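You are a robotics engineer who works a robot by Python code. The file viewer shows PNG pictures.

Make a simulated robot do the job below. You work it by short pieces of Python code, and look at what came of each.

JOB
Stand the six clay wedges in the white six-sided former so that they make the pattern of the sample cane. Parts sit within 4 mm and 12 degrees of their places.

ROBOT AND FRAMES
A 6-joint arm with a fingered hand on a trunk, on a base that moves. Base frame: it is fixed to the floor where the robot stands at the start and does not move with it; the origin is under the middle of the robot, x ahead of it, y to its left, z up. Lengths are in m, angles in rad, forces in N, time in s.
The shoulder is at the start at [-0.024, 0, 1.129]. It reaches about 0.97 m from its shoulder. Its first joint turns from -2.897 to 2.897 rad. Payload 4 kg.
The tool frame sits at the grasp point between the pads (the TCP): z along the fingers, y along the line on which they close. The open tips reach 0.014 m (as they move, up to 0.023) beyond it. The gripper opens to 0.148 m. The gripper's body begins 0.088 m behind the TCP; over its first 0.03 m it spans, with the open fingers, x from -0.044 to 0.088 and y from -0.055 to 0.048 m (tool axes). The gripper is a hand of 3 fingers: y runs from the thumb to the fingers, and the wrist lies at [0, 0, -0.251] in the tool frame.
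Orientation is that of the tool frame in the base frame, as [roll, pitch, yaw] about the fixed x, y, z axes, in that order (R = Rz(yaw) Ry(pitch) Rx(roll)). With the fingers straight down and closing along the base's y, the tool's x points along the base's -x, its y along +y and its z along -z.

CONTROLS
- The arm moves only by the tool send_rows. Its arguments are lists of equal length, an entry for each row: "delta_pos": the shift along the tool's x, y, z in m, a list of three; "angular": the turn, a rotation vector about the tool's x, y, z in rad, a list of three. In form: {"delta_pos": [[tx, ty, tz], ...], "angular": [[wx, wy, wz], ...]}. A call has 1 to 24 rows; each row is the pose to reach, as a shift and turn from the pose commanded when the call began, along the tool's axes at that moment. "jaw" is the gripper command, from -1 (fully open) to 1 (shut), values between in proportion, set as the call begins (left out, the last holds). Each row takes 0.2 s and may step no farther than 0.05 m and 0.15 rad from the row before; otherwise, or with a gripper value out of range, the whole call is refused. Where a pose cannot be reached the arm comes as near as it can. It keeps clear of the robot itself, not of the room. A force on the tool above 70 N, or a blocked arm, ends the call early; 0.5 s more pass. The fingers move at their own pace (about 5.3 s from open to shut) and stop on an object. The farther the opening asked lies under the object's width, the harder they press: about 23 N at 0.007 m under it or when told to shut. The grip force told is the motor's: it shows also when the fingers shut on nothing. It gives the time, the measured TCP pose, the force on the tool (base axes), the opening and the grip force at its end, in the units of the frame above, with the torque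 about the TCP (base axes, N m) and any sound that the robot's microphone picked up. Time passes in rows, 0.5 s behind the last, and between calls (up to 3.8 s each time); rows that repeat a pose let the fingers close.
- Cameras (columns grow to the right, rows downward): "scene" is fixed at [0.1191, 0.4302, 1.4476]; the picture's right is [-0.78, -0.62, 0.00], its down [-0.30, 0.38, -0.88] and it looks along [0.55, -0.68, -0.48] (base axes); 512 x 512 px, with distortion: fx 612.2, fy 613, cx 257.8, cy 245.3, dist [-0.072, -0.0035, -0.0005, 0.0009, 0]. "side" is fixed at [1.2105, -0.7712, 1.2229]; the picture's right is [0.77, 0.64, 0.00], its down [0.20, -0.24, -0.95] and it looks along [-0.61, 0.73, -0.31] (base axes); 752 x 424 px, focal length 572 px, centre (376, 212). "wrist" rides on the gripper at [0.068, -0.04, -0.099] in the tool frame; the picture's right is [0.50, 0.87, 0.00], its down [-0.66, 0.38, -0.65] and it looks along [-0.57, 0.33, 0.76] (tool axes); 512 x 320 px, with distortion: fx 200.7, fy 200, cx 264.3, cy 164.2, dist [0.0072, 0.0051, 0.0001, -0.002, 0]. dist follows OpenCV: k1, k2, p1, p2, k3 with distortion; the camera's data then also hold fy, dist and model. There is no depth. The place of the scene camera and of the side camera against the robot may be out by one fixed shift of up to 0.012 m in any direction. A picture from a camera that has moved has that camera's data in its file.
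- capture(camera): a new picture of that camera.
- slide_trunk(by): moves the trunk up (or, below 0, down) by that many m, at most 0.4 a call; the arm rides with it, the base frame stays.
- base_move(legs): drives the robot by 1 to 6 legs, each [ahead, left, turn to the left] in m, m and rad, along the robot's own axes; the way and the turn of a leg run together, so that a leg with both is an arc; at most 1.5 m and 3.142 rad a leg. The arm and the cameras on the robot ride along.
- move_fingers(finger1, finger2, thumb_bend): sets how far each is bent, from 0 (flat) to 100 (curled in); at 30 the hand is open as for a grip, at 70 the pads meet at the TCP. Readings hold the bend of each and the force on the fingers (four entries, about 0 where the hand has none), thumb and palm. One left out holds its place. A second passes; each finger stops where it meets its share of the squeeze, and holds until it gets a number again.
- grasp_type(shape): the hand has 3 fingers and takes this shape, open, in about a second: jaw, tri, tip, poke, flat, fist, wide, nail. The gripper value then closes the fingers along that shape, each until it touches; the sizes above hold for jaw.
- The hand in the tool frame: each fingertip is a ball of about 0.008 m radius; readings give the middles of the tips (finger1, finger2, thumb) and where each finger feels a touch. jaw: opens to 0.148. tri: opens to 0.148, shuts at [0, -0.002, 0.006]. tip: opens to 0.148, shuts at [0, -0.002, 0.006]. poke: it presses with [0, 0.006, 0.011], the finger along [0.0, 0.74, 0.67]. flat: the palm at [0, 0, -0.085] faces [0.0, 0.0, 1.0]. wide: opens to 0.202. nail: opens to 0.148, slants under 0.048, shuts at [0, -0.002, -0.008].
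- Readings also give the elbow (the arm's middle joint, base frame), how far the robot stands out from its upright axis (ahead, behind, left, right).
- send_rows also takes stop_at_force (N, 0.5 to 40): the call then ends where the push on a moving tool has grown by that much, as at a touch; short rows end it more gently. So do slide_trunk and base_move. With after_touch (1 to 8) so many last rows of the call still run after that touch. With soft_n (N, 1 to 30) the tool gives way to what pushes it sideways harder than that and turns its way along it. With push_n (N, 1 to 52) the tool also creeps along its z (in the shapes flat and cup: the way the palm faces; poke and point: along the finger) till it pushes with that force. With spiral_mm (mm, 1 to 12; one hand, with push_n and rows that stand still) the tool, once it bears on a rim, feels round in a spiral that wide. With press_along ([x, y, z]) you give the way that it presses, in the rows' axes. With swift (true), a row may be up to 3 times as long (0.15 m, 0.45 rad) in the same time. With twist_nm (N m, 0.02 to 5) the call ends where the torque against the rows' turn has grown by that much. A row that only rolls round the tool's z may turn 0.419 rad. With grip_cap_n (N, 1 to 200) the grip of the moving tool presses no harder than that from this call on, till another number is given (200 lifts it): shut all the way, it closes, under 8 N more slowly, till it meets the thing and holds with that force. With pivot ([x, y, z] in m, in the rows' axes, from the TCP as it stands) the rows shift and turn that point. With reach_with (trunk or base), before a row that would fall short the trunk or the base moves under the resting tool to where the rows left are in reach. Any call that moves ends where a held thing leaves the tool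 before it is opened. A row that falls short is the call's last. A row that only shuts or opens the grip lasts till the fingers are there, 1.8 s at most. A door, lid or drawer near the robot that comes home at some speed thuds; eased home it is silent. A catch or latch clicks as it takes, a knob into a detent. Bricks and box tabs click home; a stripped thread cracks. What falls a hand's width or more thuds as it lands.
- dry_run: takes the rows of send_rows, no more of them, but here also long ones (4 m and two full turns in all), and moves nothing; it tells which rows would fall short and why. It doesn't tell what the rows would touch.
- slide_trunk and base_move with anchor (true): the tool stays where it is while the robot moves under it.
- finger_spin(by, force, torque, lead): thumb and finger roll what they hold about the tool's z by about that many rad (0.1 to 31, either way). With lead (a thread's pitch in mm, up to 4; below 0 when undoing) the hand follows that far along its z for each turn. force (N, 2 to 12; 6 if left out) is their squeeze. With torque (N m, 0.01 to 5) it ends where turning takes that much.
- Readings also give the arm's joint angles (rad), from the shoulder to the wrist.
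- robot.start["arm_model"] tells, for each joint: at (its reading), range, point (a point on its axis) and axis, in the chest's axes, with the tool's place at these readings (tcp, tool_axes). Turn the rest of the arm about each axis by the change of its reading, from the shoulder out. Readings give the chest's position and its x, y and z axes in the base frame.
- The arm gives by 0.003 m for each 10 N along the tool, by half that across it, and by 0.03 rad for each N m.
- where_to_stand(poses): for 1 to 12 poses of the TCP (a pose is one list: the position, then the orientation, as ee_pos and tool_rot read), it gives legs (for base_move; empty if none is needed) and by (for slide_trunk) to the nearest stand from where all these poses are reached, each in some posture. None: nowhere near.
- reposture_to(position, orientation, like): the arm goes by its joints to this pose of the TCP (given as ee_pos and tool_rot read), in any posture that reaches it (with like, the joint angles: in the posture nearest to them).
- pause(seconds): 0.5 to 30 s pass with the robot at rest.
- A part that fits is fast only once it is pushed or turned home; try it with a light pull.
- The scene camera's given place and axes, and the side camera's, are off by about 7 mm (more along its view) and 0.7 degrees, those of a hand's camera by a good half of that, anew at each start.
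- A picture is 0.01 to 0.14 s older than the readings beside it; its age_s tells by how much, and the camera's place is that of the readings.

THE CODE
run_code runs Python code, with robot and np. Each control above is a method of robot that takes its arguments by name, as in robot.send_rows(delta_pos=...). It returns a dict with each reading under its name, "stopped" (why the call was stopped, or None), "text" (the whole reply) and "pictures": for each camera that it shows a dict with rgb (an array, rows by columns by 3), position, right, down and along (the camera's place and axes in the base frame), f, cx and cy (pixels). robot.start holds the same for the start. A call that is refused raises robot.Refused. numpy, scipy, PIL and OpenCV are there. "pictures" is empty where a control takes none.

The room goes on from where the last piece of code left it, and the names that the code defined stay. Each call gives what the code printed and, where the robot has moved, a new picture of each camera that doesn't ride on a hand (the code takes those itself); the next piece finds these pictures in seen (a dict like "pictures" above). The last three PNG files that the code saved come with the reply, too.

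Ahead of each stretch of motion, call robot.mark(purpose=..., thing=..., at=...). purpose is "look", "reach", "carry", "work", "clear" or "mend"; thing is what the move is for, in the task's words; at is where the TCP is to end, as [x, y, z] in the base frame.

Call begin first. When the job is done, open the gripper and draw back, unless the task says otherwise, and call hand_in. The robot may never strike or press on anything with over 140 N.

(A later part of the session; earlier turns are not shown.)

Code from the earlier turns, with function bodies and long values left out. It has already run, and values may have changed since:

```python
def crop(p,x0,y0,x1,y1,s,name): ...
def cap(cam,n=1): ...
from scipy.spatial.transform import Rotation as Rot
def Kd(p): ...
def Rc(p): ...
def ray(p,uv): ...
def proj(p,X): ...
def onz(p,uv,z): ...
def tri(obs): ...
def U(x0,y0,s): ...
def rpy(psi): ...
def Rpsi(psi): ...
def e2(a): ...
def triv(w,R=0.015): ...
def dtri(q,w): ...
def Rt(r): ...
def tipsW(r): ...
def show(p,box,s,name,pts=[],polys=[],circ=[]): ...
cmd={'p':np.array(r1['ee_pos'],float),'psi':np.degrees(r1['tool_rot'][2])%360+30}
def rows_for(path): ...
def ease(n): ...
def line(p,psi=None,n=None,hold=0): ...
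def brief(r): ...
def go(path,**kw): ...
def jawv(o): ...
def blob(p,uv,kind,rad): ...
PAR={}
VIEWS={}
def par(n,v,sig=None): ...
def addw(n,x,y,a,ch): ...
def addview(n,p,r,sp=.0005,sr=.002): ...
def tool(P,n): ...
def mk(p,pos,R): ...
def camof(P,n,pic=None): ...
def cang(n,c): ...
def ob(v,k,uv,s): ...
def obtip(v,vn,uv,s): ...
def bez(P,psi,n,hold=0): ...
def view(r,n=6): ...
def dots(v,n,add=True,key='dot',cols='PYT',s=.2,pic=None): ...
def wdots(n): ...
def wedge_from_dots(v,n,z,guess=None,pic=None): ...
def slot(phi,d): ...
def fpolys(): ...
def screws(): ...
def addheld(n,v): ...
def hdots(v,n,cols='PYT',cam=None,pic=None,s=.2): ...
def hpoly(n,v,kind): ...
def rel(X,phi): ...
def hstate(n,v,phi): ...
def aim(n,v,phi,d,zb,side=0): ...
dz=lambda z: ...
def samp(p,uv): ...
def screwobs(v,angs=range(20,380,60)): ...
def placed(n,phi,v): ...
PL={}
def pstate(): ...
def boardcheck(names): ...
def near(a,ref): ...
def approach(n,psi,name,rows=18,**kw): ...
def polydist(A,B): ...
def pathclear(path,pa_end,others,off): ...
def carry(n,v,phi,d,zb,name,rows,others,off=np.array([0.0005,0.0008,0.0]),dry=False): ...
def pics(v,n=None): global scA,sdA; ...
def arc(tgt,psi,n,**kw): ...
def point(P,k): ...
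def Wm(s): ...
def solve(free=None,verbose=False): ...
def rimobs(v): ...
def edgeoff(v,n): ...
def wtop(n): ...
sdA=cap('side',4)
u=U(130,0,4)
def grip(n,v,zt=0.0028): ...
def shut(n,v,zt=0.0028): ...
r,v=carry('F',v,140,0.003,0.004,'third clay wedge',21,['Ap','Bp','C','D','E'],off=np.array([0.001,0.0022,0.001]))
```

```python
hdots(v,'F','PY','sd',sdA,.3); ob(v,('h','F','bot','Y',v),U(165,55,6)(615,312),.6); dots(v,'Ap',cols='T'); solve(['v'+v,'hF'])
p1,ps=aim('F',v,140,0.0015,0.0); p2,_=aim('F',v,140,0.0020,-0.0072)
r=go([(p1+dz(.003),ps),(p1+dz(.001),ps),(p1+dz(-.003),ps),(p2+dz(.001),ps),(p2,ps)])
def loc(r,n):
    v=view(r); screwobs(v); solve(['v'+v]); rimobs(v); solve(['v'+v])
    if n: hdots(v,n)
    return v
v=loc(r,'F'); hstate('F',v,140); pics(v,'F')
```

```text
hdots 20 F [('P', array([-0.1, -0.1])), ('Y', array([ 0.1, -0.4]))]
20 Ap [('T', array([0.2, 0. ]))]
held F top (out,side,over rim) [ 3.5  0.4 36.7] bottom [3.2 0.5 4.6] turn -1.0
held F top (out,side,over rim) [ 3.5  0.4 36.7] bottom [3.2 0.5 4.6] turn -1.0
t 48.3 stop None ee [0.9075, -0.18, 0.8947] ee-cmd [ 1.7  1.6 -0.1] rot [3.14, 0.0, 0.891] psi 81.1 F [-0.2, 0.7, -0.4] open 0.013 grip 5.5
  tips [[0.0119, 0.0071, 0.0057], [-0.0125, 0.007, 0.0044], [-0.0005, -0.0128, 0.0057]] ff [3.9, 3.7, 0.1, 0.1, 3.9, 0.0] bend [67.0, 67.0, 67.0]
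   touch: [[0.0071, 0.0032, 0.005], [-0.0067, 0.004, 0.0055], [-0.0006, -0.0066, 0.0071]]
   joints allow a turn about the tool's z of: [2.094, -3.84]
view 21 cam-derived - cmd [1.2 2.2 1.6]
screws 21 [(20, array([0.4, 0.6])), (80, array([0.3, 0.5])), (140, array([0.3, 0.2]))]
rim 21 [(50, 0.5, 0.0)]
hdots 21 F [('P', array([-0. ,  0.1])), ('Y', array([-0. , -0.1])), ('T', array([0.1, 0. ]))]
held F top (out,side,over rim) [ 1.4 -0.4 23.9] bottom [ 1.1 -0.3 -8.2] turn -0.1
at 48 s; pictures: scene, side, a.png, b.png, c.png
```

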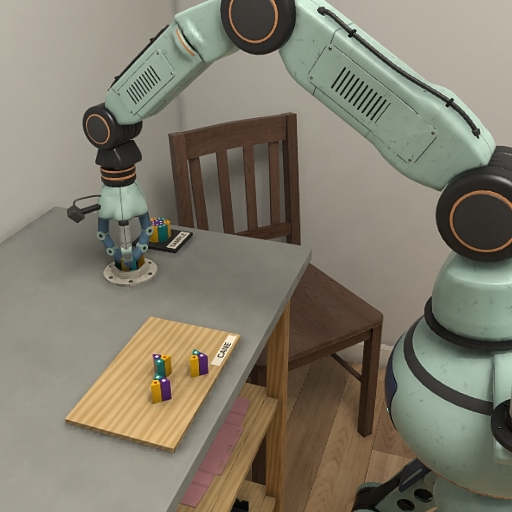

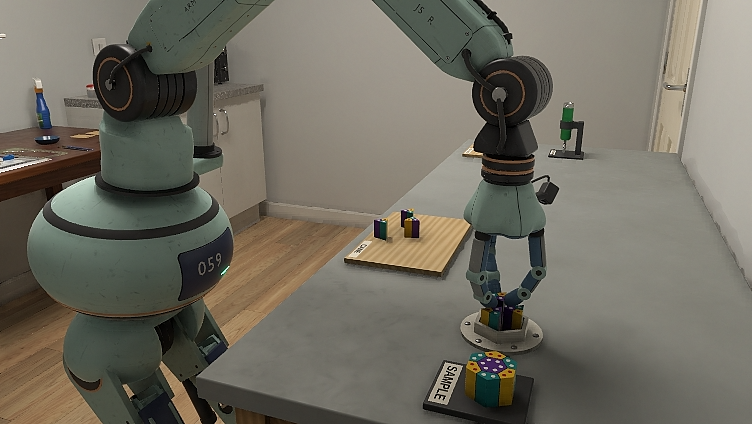

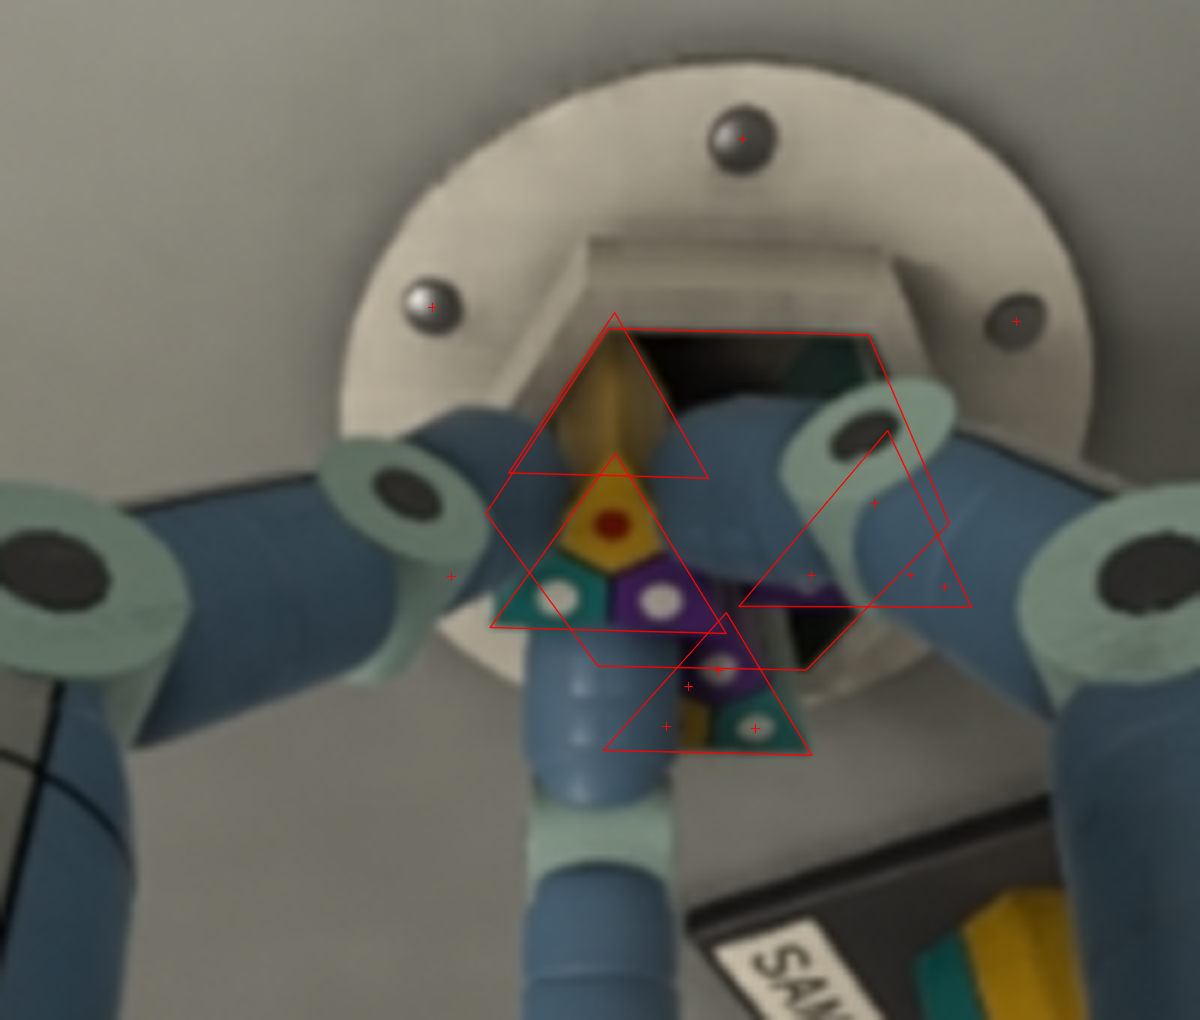

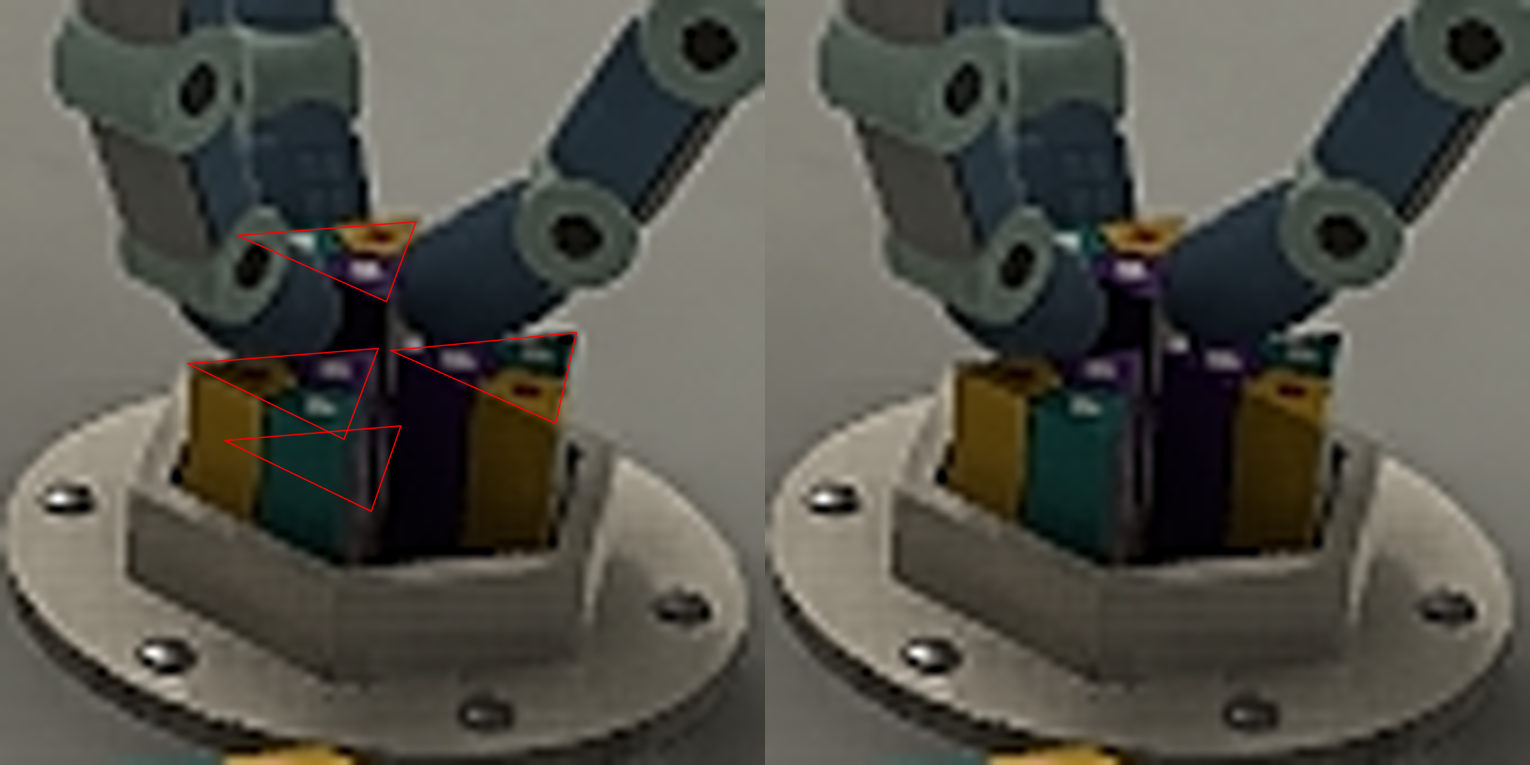

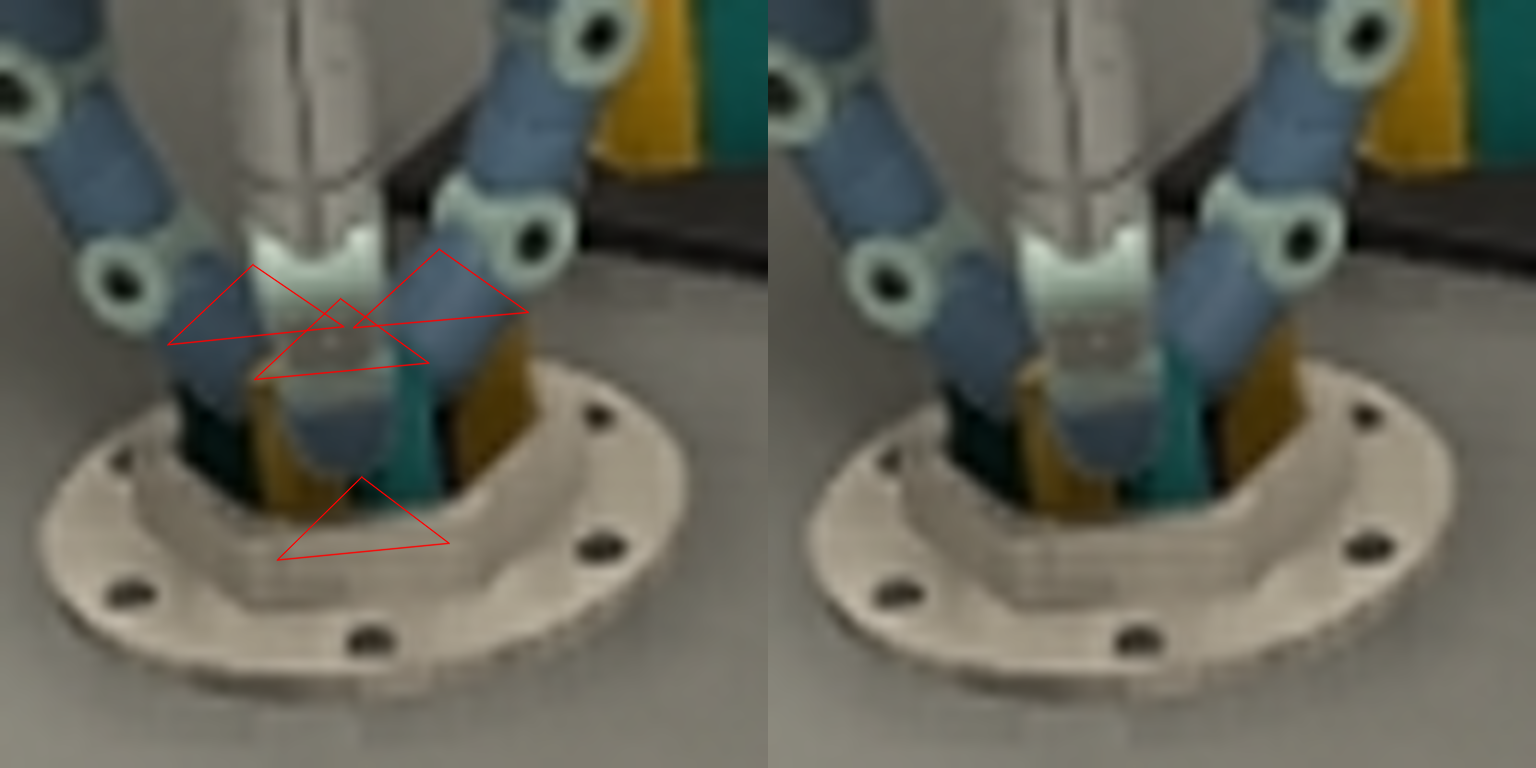

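```python
p3,_=aim('F',v,140,0.0020,-0.0076,side=-0.0002)
r=go([(p3,cmd['psi'])])
v=loc(r,'F'); t,b,da=hstate('F',v,140)
e=rel(b,140); assert 1.2<e[0]<3 and abs(e[1])<.9
robot.mark(purpose='clear',thing='third clay wedge',at=(cmd['p']+dz(.03)).tolist())
r=go([(cmd['p'],cmd['psi'])],jaw=jawv(0.0195))
v=loc(r,None); placed('F',140,v); solve(['wFp']); dots(v,'Ap',add=False,cols='PT'); pstate(); pics(v); boardcheck('CDE')
for n in PL: dots('sd',n,pic=sdA,add=False)
```

```text
held F top (out,side,over rim) [ 1.4 -0.4 23.9] bottom [ 1.1 -0.3 -8.2] turn -0.1
t 48.8 stop None ee [0.907, -0.1795, 0.8948] ee-cmd [ 1.9  1.7 -0.6] rot [3.14, 0.0, 0.891] psi 81.1 F [-0.3, -0.3, -0.8] open 0.0126 grip 5.0
  tips [[0.0119, 0.0071, 0.0057], [-0.0131, 0.0073, 0.0055], [-0.0005, -0.0128, 0.0057]] ff [4.1, 4.0, 0.0, 0.1, 3.7, 0.1] bend [67.0, 67.0, 67.0]
   touch: [[0.0079, 0.0043, 0.0047], [-0.0064, 0.0042, 0.0059], [0.0008, -0.0059, 0.005]]
   joints allow a turn about the tool's z of: [2.094, -3.84]
view 22 cam-derived - cmd [1.4 2.3 1. ]
screws 22 [(20, array([0.3, 0.5])), (80, array([0.3, 0.4])), (140, array([0.1, 0.2]))]
rim 22 [(50, 0.5, 0.1)]
hdots 22 F [('P', array([-0. , -0.1])), ('Y', array([-0.2, -0.3])), ('T', array([ 0. , -0.3]))]
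held F top (out,side,over rim) [ 2.  -0.4 23.9] bottom [ 1.7 -0.3 -8.2] turn -0.1
t 49.9 stop None ee [0.9056, -0.179, 0.8953] ee-cmd [ 0.5  2.2 -0.1] rot [3.14, 0.0, 0.891] psi 81.1 F [0.0, -0.1, 0.6] open 0.019 grip 0.1
  tips [[0.0156, 0.0085, 0.0071], [-0.0149, 0.0086, 0.006], [0.0, -0.0171, 0.0058]] ff [0.1, 0.0, 0.1, 0.1, 0.0, 0.0] bend [65.0, 65.0, 65.0]
   mean force: [0.19, -0.05, -0.12]
   joints allow a turn about the tool's z of: [2.094, -3.84]
view 23 cam-derived - cmd [1.5 2.4 1.2]
screws 23 [(20, array([-0.2,  0.7])), (80, array([-0.4,  0.6])), (140, array([-0.5,  0.5]))]
rim 23 [(50, 0.5, 0.1)]
23 Fp [('P', array([ 3. , -0.2])), ('Y', array([ 3.5, -0.3])), ('T', array([ 3. , -0.4]))]
23 Ap [('P', array([ 0.6, -0.3])), ('T', array([ 0.3, -0.2]))]
Ap 260 [ 1.4 -0.4 17.9] turn -0.5
Bp 20 [ 1.4 -0.2 17.8] turn 1.2
Fp 140 [ 0.3 -1.3 18. ] turn -1.1
sc C [('P', array([0., 0.])), ('Y', array([-0. ,  0.1])), ('T', array([-0.,  0.]))]
sc D [('P', array([-0., -0.])), ('Y', array([0.1, 0. ])), ('T', array([0., 0.]))]
sc E [('P', array([0.1, 0.1])), ('Y', array([0., 0.])), ('T', array([ 0., -0.]))]
sd Ap [('P', array([0.2, 0.1])), ('Y', array([-0.2, -0. ])), ('T', array([0.1, 0. ]))]
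sd Bp [('P', array([ 0. , -0.1])), ('Y', array([-0.1, -0. ])), ('T', array([-0.1, -0. ]))]
sd Fp [('P', array([0. , 0.1])), ('Y', array([0.1, 0.2])), ('T', array([ 3.5, -2.4]))]
at 50 s; pictures: scene, side, a.png, b.png, c.png
```

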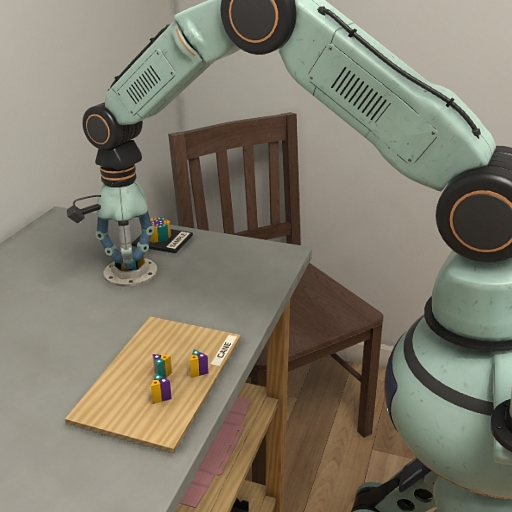

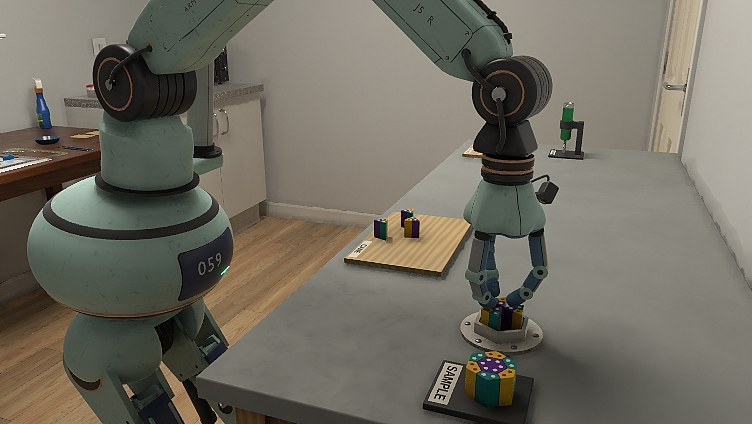

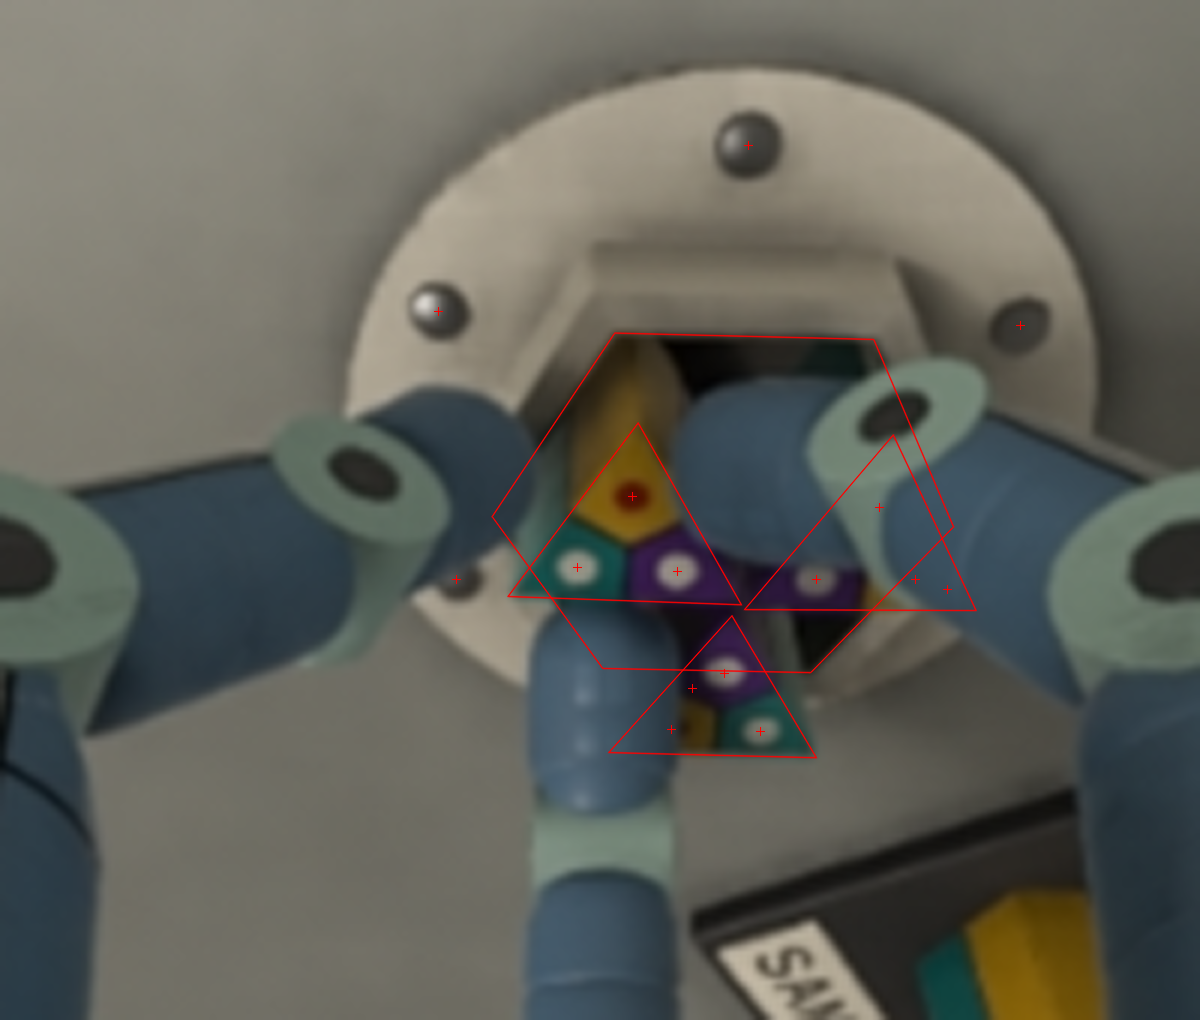

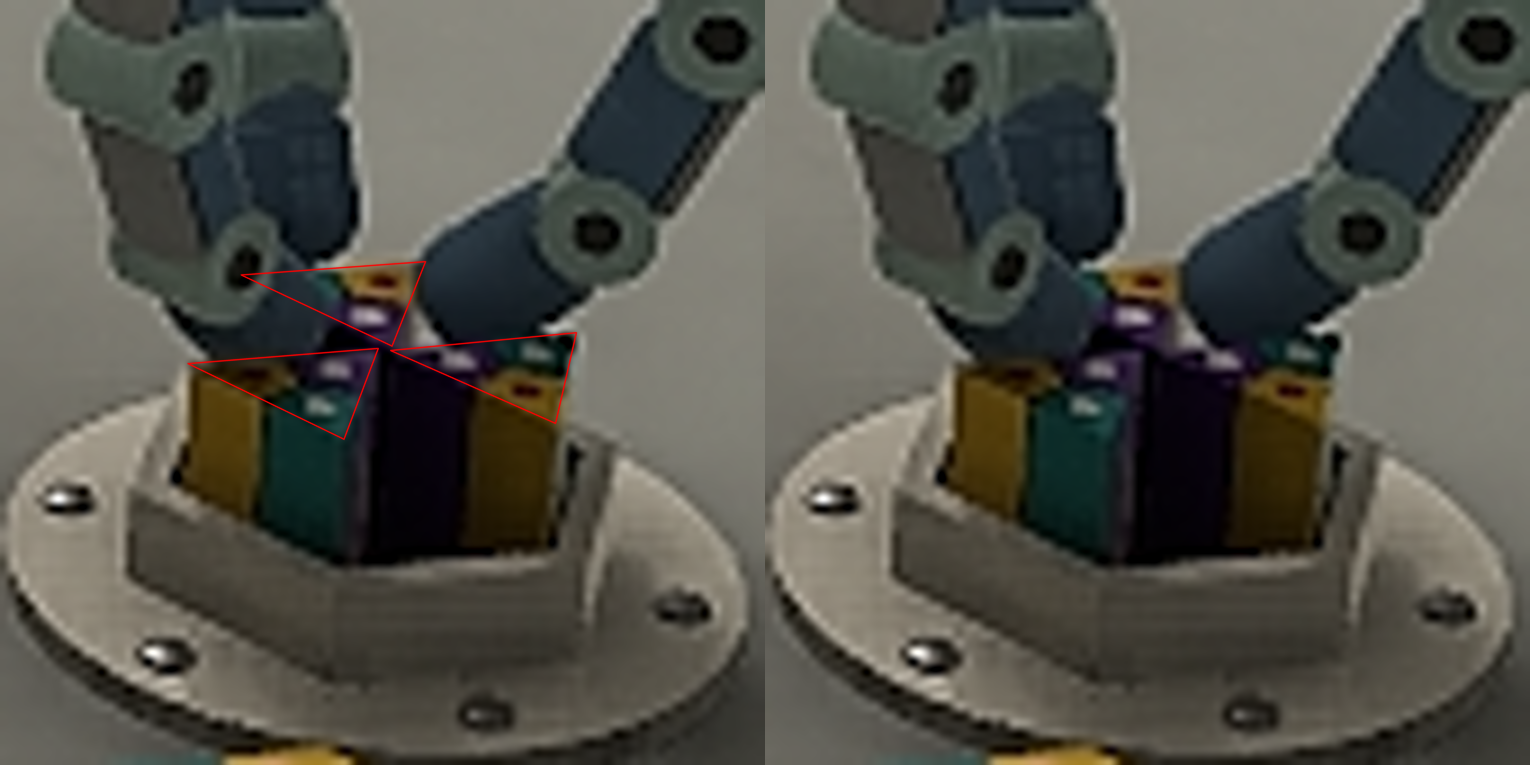

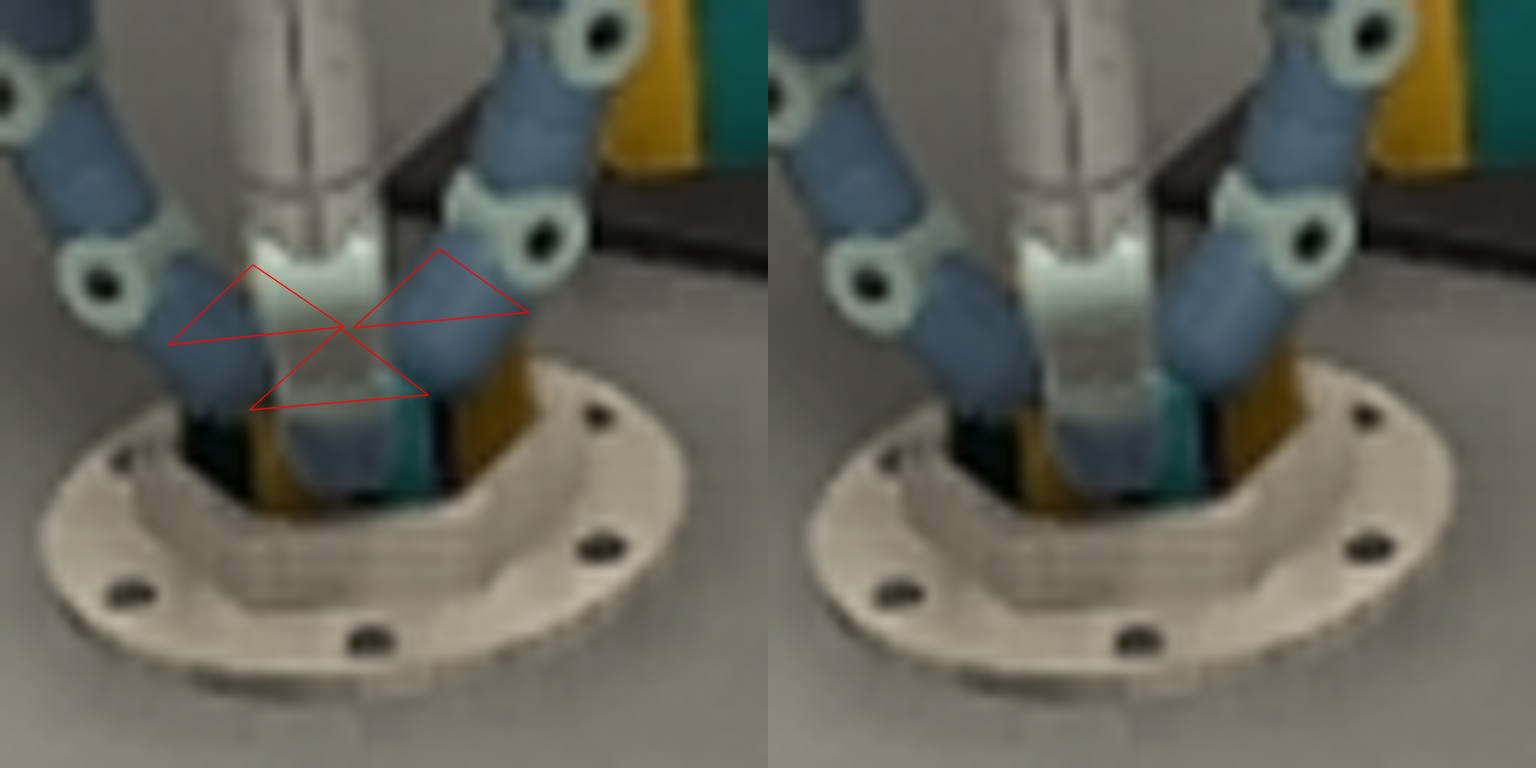

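```python
OFFB=np.array([0.0005,0.002,0.0])
r,v=approach('E',92,'fourth clay wedge',rows=19)
show(camof(PAR,v),(130,0,410,220),4,'a.png',[wdots(n) for n in 'CDE'],[wtop(n) for n in 'CDE']);
sdA=cap('side',6); scA=cap('scene',6)
for n in PL: dots('sd',n,pic=sdA,s=.3,add=n=='Fp'); dots('sc',n,pic=scA,add=False)
show(camof(PAR,'sd',sdA),(460,288,545,353),12,'b.png');
```

```text
t 54.1 stop None ee [0.6164, 0.0172, 0.9162] ee-cmd [ 0.8  0.4 -0.8] rot [-3.138, 0.0, 1.083] psi 92.1 F [-0.3, 0.4, 0.3] open 0.0194 grip 0.1
  tips [[0.0152, 0.0089, 0.0065], [-0.0149, 0.0086, 0.006], [-0.0006, -0.0174, 0.0058]] ff [0.0, 0.0, 0.1, 0.1, 0.0, 0.0] bend [65.0, 65.0, 65.0]
   joints allow a turn about the tool's z of: [1.571, -4.363]
view 24 cam-derived - cmd [ 0.6  1.  -0.5]
24 E [('P', array([-0.3,  0.5])), ('Y', array([-0.4,  0.6])), ('T', array([-0.5,  0.4]))]
sd Ap [('P', array([0. , 0.1])), ('Y', array([0.1, 0. ])), ('T', array([-0.1,  0. ]))]
sc Ap [('P', array([-2. , -3.3])), ('Y', array([0.6, 4.5])), ('T', array([ 2.2, -3.7]))]
sd Bp [('P', array([ 0.1, -0. ])), ('Y', array([-0.1,  0. ])), ('T', array([-0.1, -0. ]))]
sc Bp [('P', array([-3.3, -0.4])), ('Y', array([2.9, 2.3])), ('T', array([-0.3,  0.2]))]
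sd Fp [('P', array([0. , 0.1])), ('Y', array([0.1, 0.2])), ('T', array([-0.2,  0.1]))]
sc Fp [('P', array([-0.4,  2.1])), ('Y', array([0.6, 0.2])), ('T', array([0.9, 1. ]))]
at 54 s; pictures: scene, side, a.png, b.png
```

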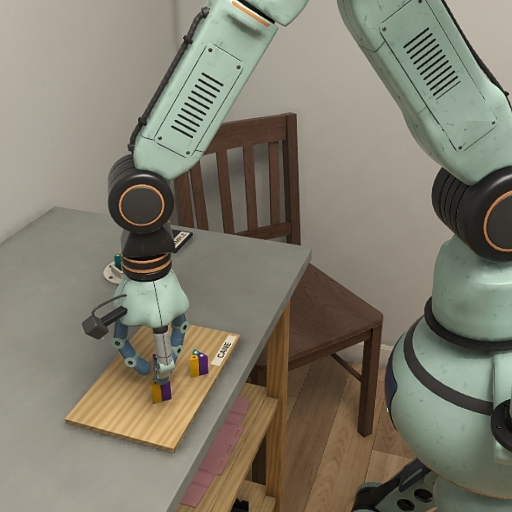

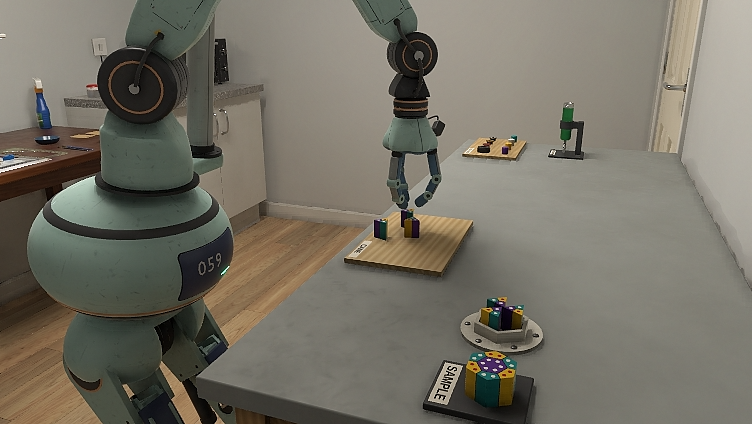

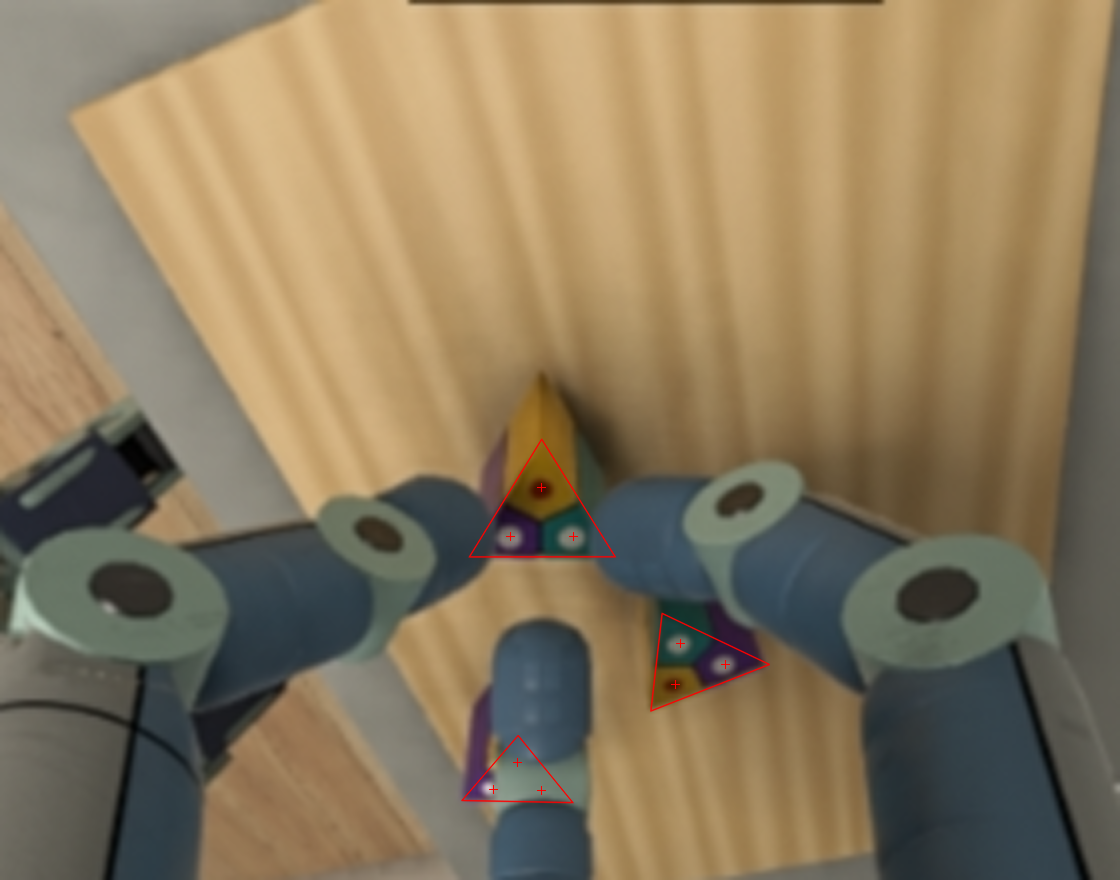

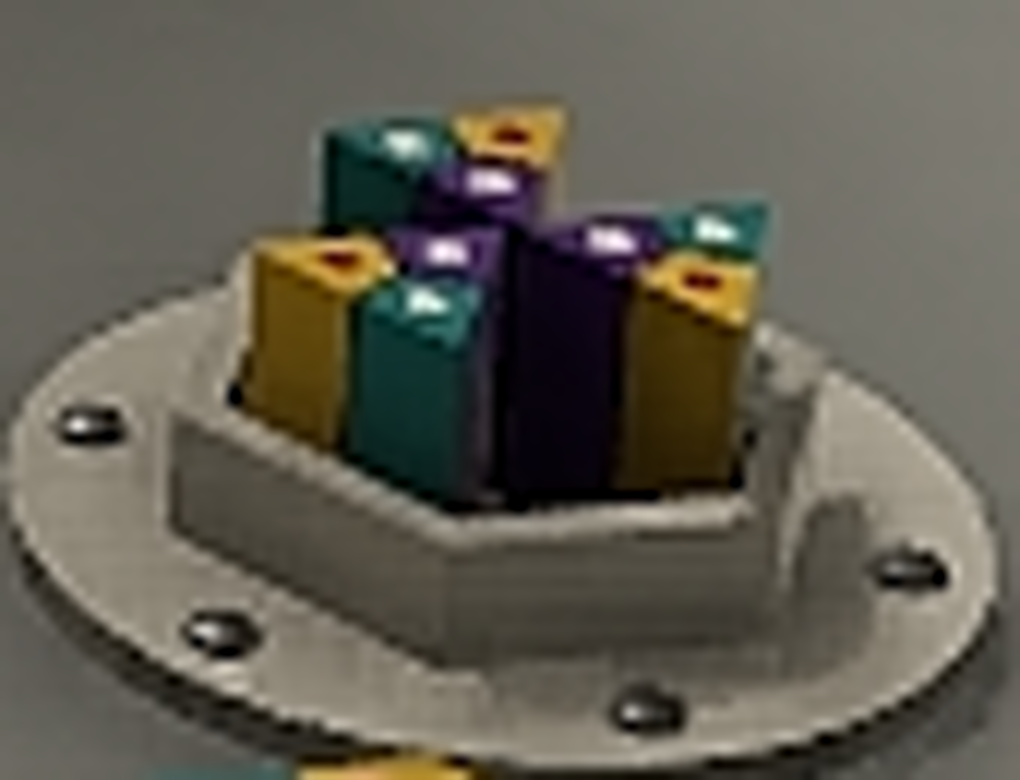

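```python
dots(v,'E'); dots(v,'C'); u=U(130,0,4); ob(v,('bd',3),u(68,116),.6); ob(v,('bot','E','Y'),u(542,369),.6)
solve(); print(PAR['wg'],PAR['wE'],PAR['fm']); pstate()
GC=np.array([-0.0003,-0.0003])
def lower(n,v,zt=0.003):
    tp,tR=tool(PAR,v); a=PAR['w'+n]; want=np.r_[a[:2],PAR['wg'][0]]-tR@np.r_[GC,zt+0.0003]
    psi_true=np.degrees(np.arctan2(tR[1,0],tR[0,0]))+30; dpsi=(a[2]-psi_true+60)%120-60
    print('move',(1000*(want-tp)).round(1),round(dpsi,1))
    tgt=cmd['p']+want-tp; P=line(tgt,cmd['psi']+dpsi,n=5); P=[(np.r_[tgt[:2],p[2]] if i else p,P[-1][1] if i else s) for i,(p,s) in enumerate(P)]
    r=go(P,jaw=jawv(0.030)); return look(r,n)
def look(r,n):
    v=view(r); dots(v,n); solve(['v'+v,'w'+n]); a=PAR['w'+n]
    tp,tR=tool(PAR,v); e=tR.T@(np.r_[a[:2],PAR['wg'][0]]-tp); print('wedge in tool',(1000*e).round(1)); return v,e
def close(n,v):
    tp,tR=tool(PAR,v)
    r=go([(cmd['p'],cmd['psi'])],jaw=1.0,grip_cap_n=5); v2=view(r)
    PAR['v'+v2]=np.r_[tp-VIEWS[v2]['pos'],Rot.from_matrix(tR@VIEWS[v2]['R'].T).as_rotvec()]
    addheld(n,v2)
    show(camof(PAR,v2),(190,70,340,200),7,'a.png',[],[hpoly(n,v2,'top'),hpoly(n,v2,'bot')])
    return r,v2
def grip(n,v,zt=0.003):
    v,e=lower(n,v,zt); d=e-np.r_[GC,zt]
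    if np.hypot(*d[:2])>0.0011 or abs(d[2])>0.0007:
        assert np.linalg.norm(d)<0.004
        r=go([(cmd['p']+tool(PAR,v)[1]@d,cmd['psi'])]); v,e=look(r,n)
    assert abs(e[2]-zt)<0.001
    return close(n,v)
r,v=grip('E',v)
```

```text
24 E [('P', array([-0.3,  0.5])), ('Y', array([-0.4,  0.6])), ('T', array([-0.5,  0.4]))]
24 C [('P', array([-0.6,  0.2])), ('Y', array([-0.6,  0.2])), ('T', array([-0.5,  0.2]))]
[0.8927 0.0065 0.0152 0.0322] [   0.616     0.0187 -147.7208] [  0.9198  -0.1919 -10.433    0.8551   0.042    0.8691   0.0354   0.0295]
Ap 260 [ 1.4 -0.4 17.9] turn -0.4
Bp 20 [ 1.4 -0.3 17.8] turn 1.3
Fp 140 [ 0.2 -1.2 17.9] turn -1.1
move [ -0.1   0.6 -21.2] 0.3
t 55.6 stop None ee [0.616, 0.0205, 0.8956] ee-cmd [ 0.5  3.1 -0.2] rot [-3.139, 0.0, 1.091] psi 92.5 F [0.1, -0.6, 0.1] open 0.0299 grip 0.1
  tips [[0.0201, 0.0113, 0.0053], [-0.0196, 0.0109, 0.0053], [0.0004, -0.0229, 0.0065]] ff [0.0, 0.0, 0.1, 0.0, 0.1, 0.0] bend [62.0, 62.0, 62.0]
   joints allow a turn about the tool's z of: [1.571, -4.363]
view 25 cam-derived - cmd [0.4 3.2 0.5]
25 E [('P', array([-0.1, -0.5])), ('Y', array([ 0.2, -0.5])), ('T', array([-0. , -0.4]))]
wedge in tool [-1.4  0.8  3.4]
t 56.1 stop None ee [0.6159, 0.0182, 0.8958] ee-cmd [-0.   2.2  0.4] rot [-3.139, 0.0, 1.093] psi 92.6 F [-0.4, -0.1, -0.8] open 0.0299 grip 0.0
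  tips [[0.0201, 0.0113, 0.0053], [-0.0196, 0.0109, 0.0053], [0.0004, -0.0229, 0.0065]] ff [0.1, 0.0, 0.0, 0.0, 0.0, 0.0] bend [62.0, 62.0, 62.0]
   joints allow a turn about the tool's z of: [1.571, -4.363]
view 26 cam-derived - cmd [-0.1  2.9  1.6]
26 E [('P', array([-0.7, -0.3])), ('Y', array([-0.6, -0.3])), ('T', array([-0.6, -0.2]))]
wedge in tool [ 0.2 -0.4  3.7]
t 57.6 stop None ee [0.6159, 0.0182, 0.8957] ee-cmd [-0.   2.2  0.3] rot [-3.139, 0.0, 1.091] psi 92.5 F [0.1, 0.7, -0.3] open 0.0117 grip 4.3
  tips [[0.0131, 0.0071, 0.0052], [-0.0113, 0.0075, 0.0062], [0.0, -0.0128, 0.0056]] ff [4.2, 4.6, 0.0, 0.1, 4.2, 0.1] bend [66.0, 67.0, 67.0]
   mean force: [0.07, 0.3, 0.18]
   touch: [[0.008, 0.0041, 0.0054], [-0.0059, 0.0039, 0.0062], [-0.0002, -0.0071, 0.0063]]
   joints allow a turn about the tool's z of: [1.571, -4.363]
view 27 cam-derived - cmd [-0.1  3.   1.5]
held E [0.6173 0.0183 0.8927] -147.05895973716758 0.006620781779578482 was [   0.616     0.0187 -147.9644] in tool [0.0005 0.0009 0.0037]
at 58 s; pictures: scene, side, a.png
```

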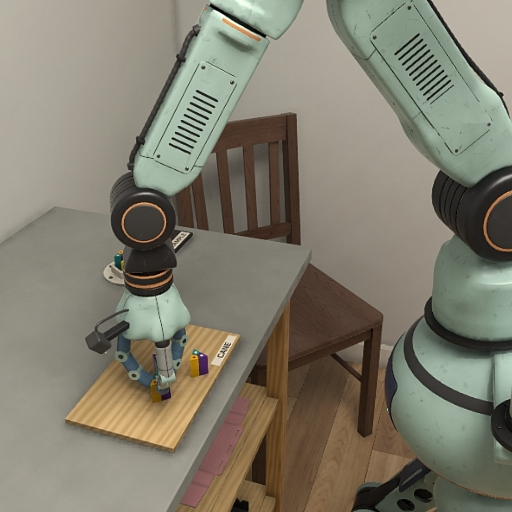

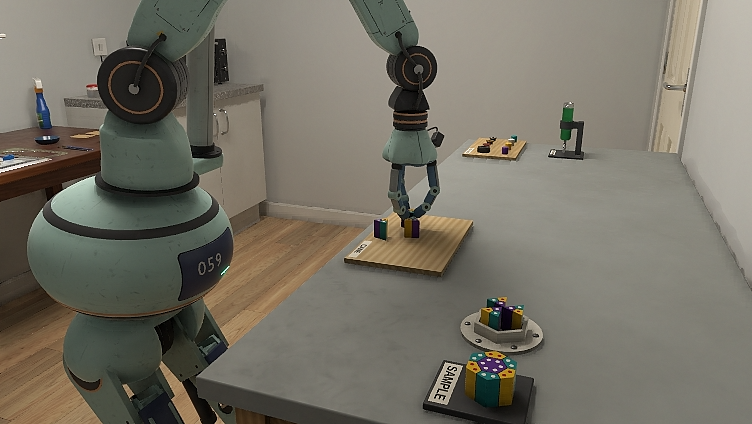

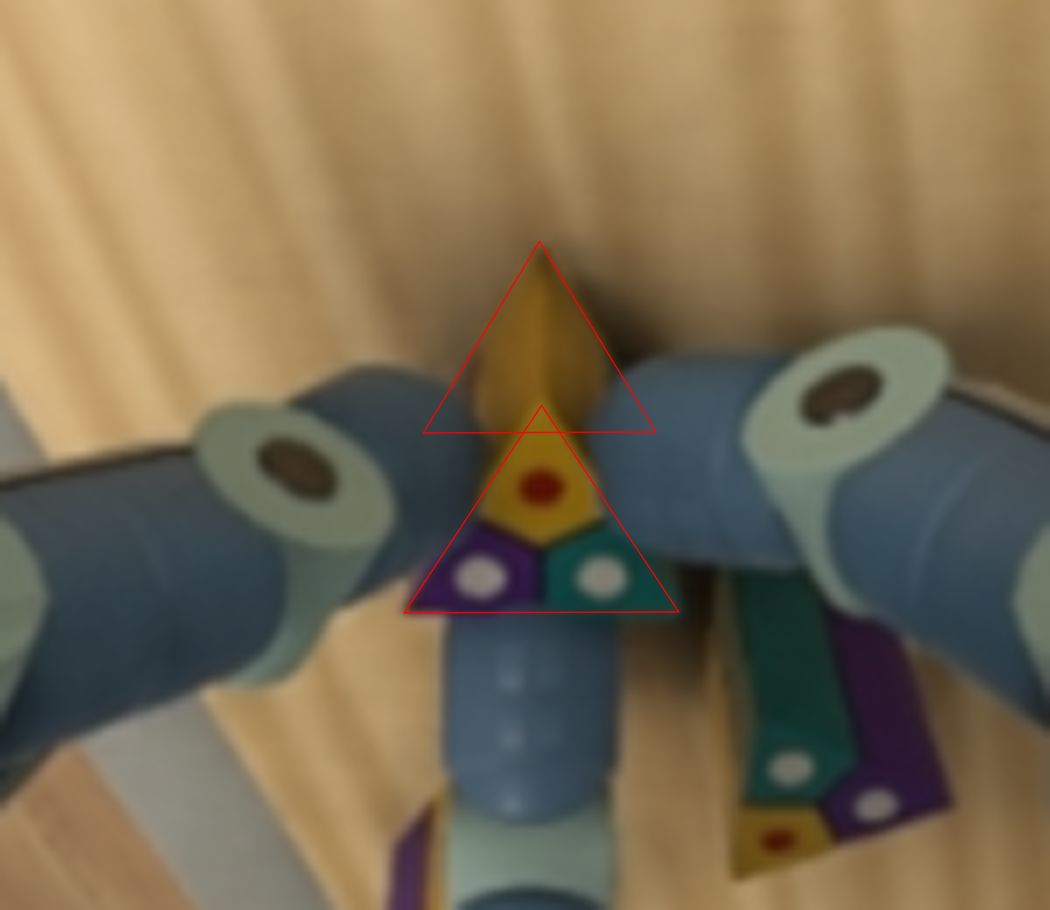

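```python
r,v=carry('E',v,80,0.009,0.005,'fourth clay wedge',21,['Ap','Bp','Fp','C','D'],off=np.array([0.0003,0.0018,0.001])+np.r_[0.001*e2(170),0])
solve(['v'+v,'hE']); rimobs(v); solve(['v'+v,'hE']); hstate('E',v,80); pics(v,'E')
```

```text
turn 46.62588127015613 step 0.03947635842407173 0.05284254187066115 clear {'Ap': np.float64(4.6), 'Bp': np.float64(4.7), 'Fp': np.float64(1.5), 'C': np.float64(6.0), 'D': np.float64(28.3)}
Traceback (most recent call last):
  File "code36", line 1, in <module>
    r,v=carry('E',v,80,0.009,0.005,'fourth clay wedge',21,['Ap','Bp','Fp','C','D'],off=np.array([0.0003,0.0018,0.001])+np.r_[0.001*e2(170),0])
        ~~~~~^^^^^^^^^^^^^^^^^^^^^^^^^^^^^^^^^^^^^^^^^^^^^^^^^^^^^^^^^^^^^^^^^^^^^^^^^^^^^^^^^^^^^^^^^^^^^^^^^^^^^^^^^^^^^^^^^^^^^^^^^^^^^^^^^
  File "code22", line 26, in carry
    assert min(cl.values())>1.5
           ^^^^^^^^^^^^^^^^^^^^
AssertionError
at 58 s; pictures: none, as the robot has not moved
```

```python
def curve(P,psi,n):
    out=[]; w=np.ones(n); w[:4]=[0,0,.4,.8]; w[-5:]=[.8,.4,0,0,0]; w=np.cumsum(w)/w.sum()
    for s,k in zip(0.5*ease(n)+0.5*np.arange(1,n+1)/n,w):
        Q=[cmd['p']]+[np.array(q,float) for q in P]
        while len(Q)>1: Q=[a+(b-a)*s for a,b in zip(Q,Q[1:])]
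        out.append((Q[0],cmd['psi']+(psi-cmd['psi'])*k))
    return out
def carry(n,v,phi,d,side,zb,name,rows,others,off):
    tp,tR=tool(PAR,v); t=point(PAR,('h',n,'ctop','P',v)); p=point(PAR,('h',n,'top','P',v))-t
    xy,pa=slot(phi,d); xy=xy+side*e2(pa-90); turn=(pa-np.degrees(np.arctan2(p[1],p[0]))+180)%360-180
    o=Rot.from_euler('z',turn,degrees=True).apply(t-tp)
    tgt=np.r_[xy,PAR['fm'][5]+zb+PAR['wg'][3]]-o-off; ro=np.r_[e2(phi),0]; p0=cmd['p']
    path=curve([p0+dz(.04),p0+dz(.07),p0+dz(.07),tgt+ro*.035+dz(.05),tgt+ro*.025+dz(.04),tgt+ro*.012+dz(.02),tgt],cmd['psi']+turn,rows)
    pts_=[(cmd['p'],cmd['psi'])]+path
    cl=pathclear(path,pa,others,off)
    print('turn',turn,'step',max(np.linalg.norm(a[0]-b[0]) for a,b in zip(pts_,pts_[1:])),max(abs(np.radians(a[1]-b[1])) for a,b in zip(pts_,pts_[1:])),'clear',cl)
    assert min(cl.values())>2.2
    xy0,_=slot(phi,0.0015); robot.mark(purpose='carry',thing=name,at=[xy0[0],xy0[1],0.903])
    r=go(path); v=loc(r,n); solve(['v'+v,'h'+n]); return r,v
r,v=carry('E',v,80,0.009,-0.001,0.005,'fourth clay wedge',22,['Ap','Bp','Fp','C','D'],np.array([0.0003,0.0018,0.001]))
hstate('E',v,80); pics(v,'E')
```

```text
turn 46.62588127015613 step 0.04334268071270631 0.05284254187066115 clear {'Ap': np.float64(4.9), 'Bp': np.float64(3.8), 'Fp': np.float64(2.8), 'C': np.float64(10.4), 'D': np.float64(29.6)}
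t 62.5 stop None ee [0.9261, -0.1706, 0.9103] ee-cmd [1.9 0.3 1.3] rot [3.137, 0.004, 1.903] psi 139.0 F [0.9, -0.2, 0.0] open 0.0117 grip 5.0
  tips [[0.0131, 0.0071, 0.0052], [-0.0113, 0.0075, 0.0062], [0.0, -0.0128, 0.0056]] ff [4.1, 4.4, 0.0, 0.1, 4.2, 0.0] bend [66.0, 67.0, 67.0]
   touch: [[0.0076, 0.0038, 0.0063], [-0.0061, 0.0046, 0.006], [0.0007, -0.0068, 0.0062]]
   joints allow a turn about the tool's z of: [3.142, -2.793]
view 28 cam-derived - cmd [0.9 1.9 1.6]
screws 28 [(80, array([0.1, 1.2])), (140, array([0.3, 1.5])), (200, array([0.7, 1.3]))]
rim 28 []
hdots 28 E [('P', array([-0.1,  0.2])), ('Y', array([ 0. , -0.1])), ('T', array([-0.1,  0.3]))]
held E top (out,side,over rim) [ 8.8 -1.3 37.8] bottom [ 8.6 -1.8  5.6] turn -0.4
at 62 s; pictures: scene, side, a.png, b.png, c.png
```

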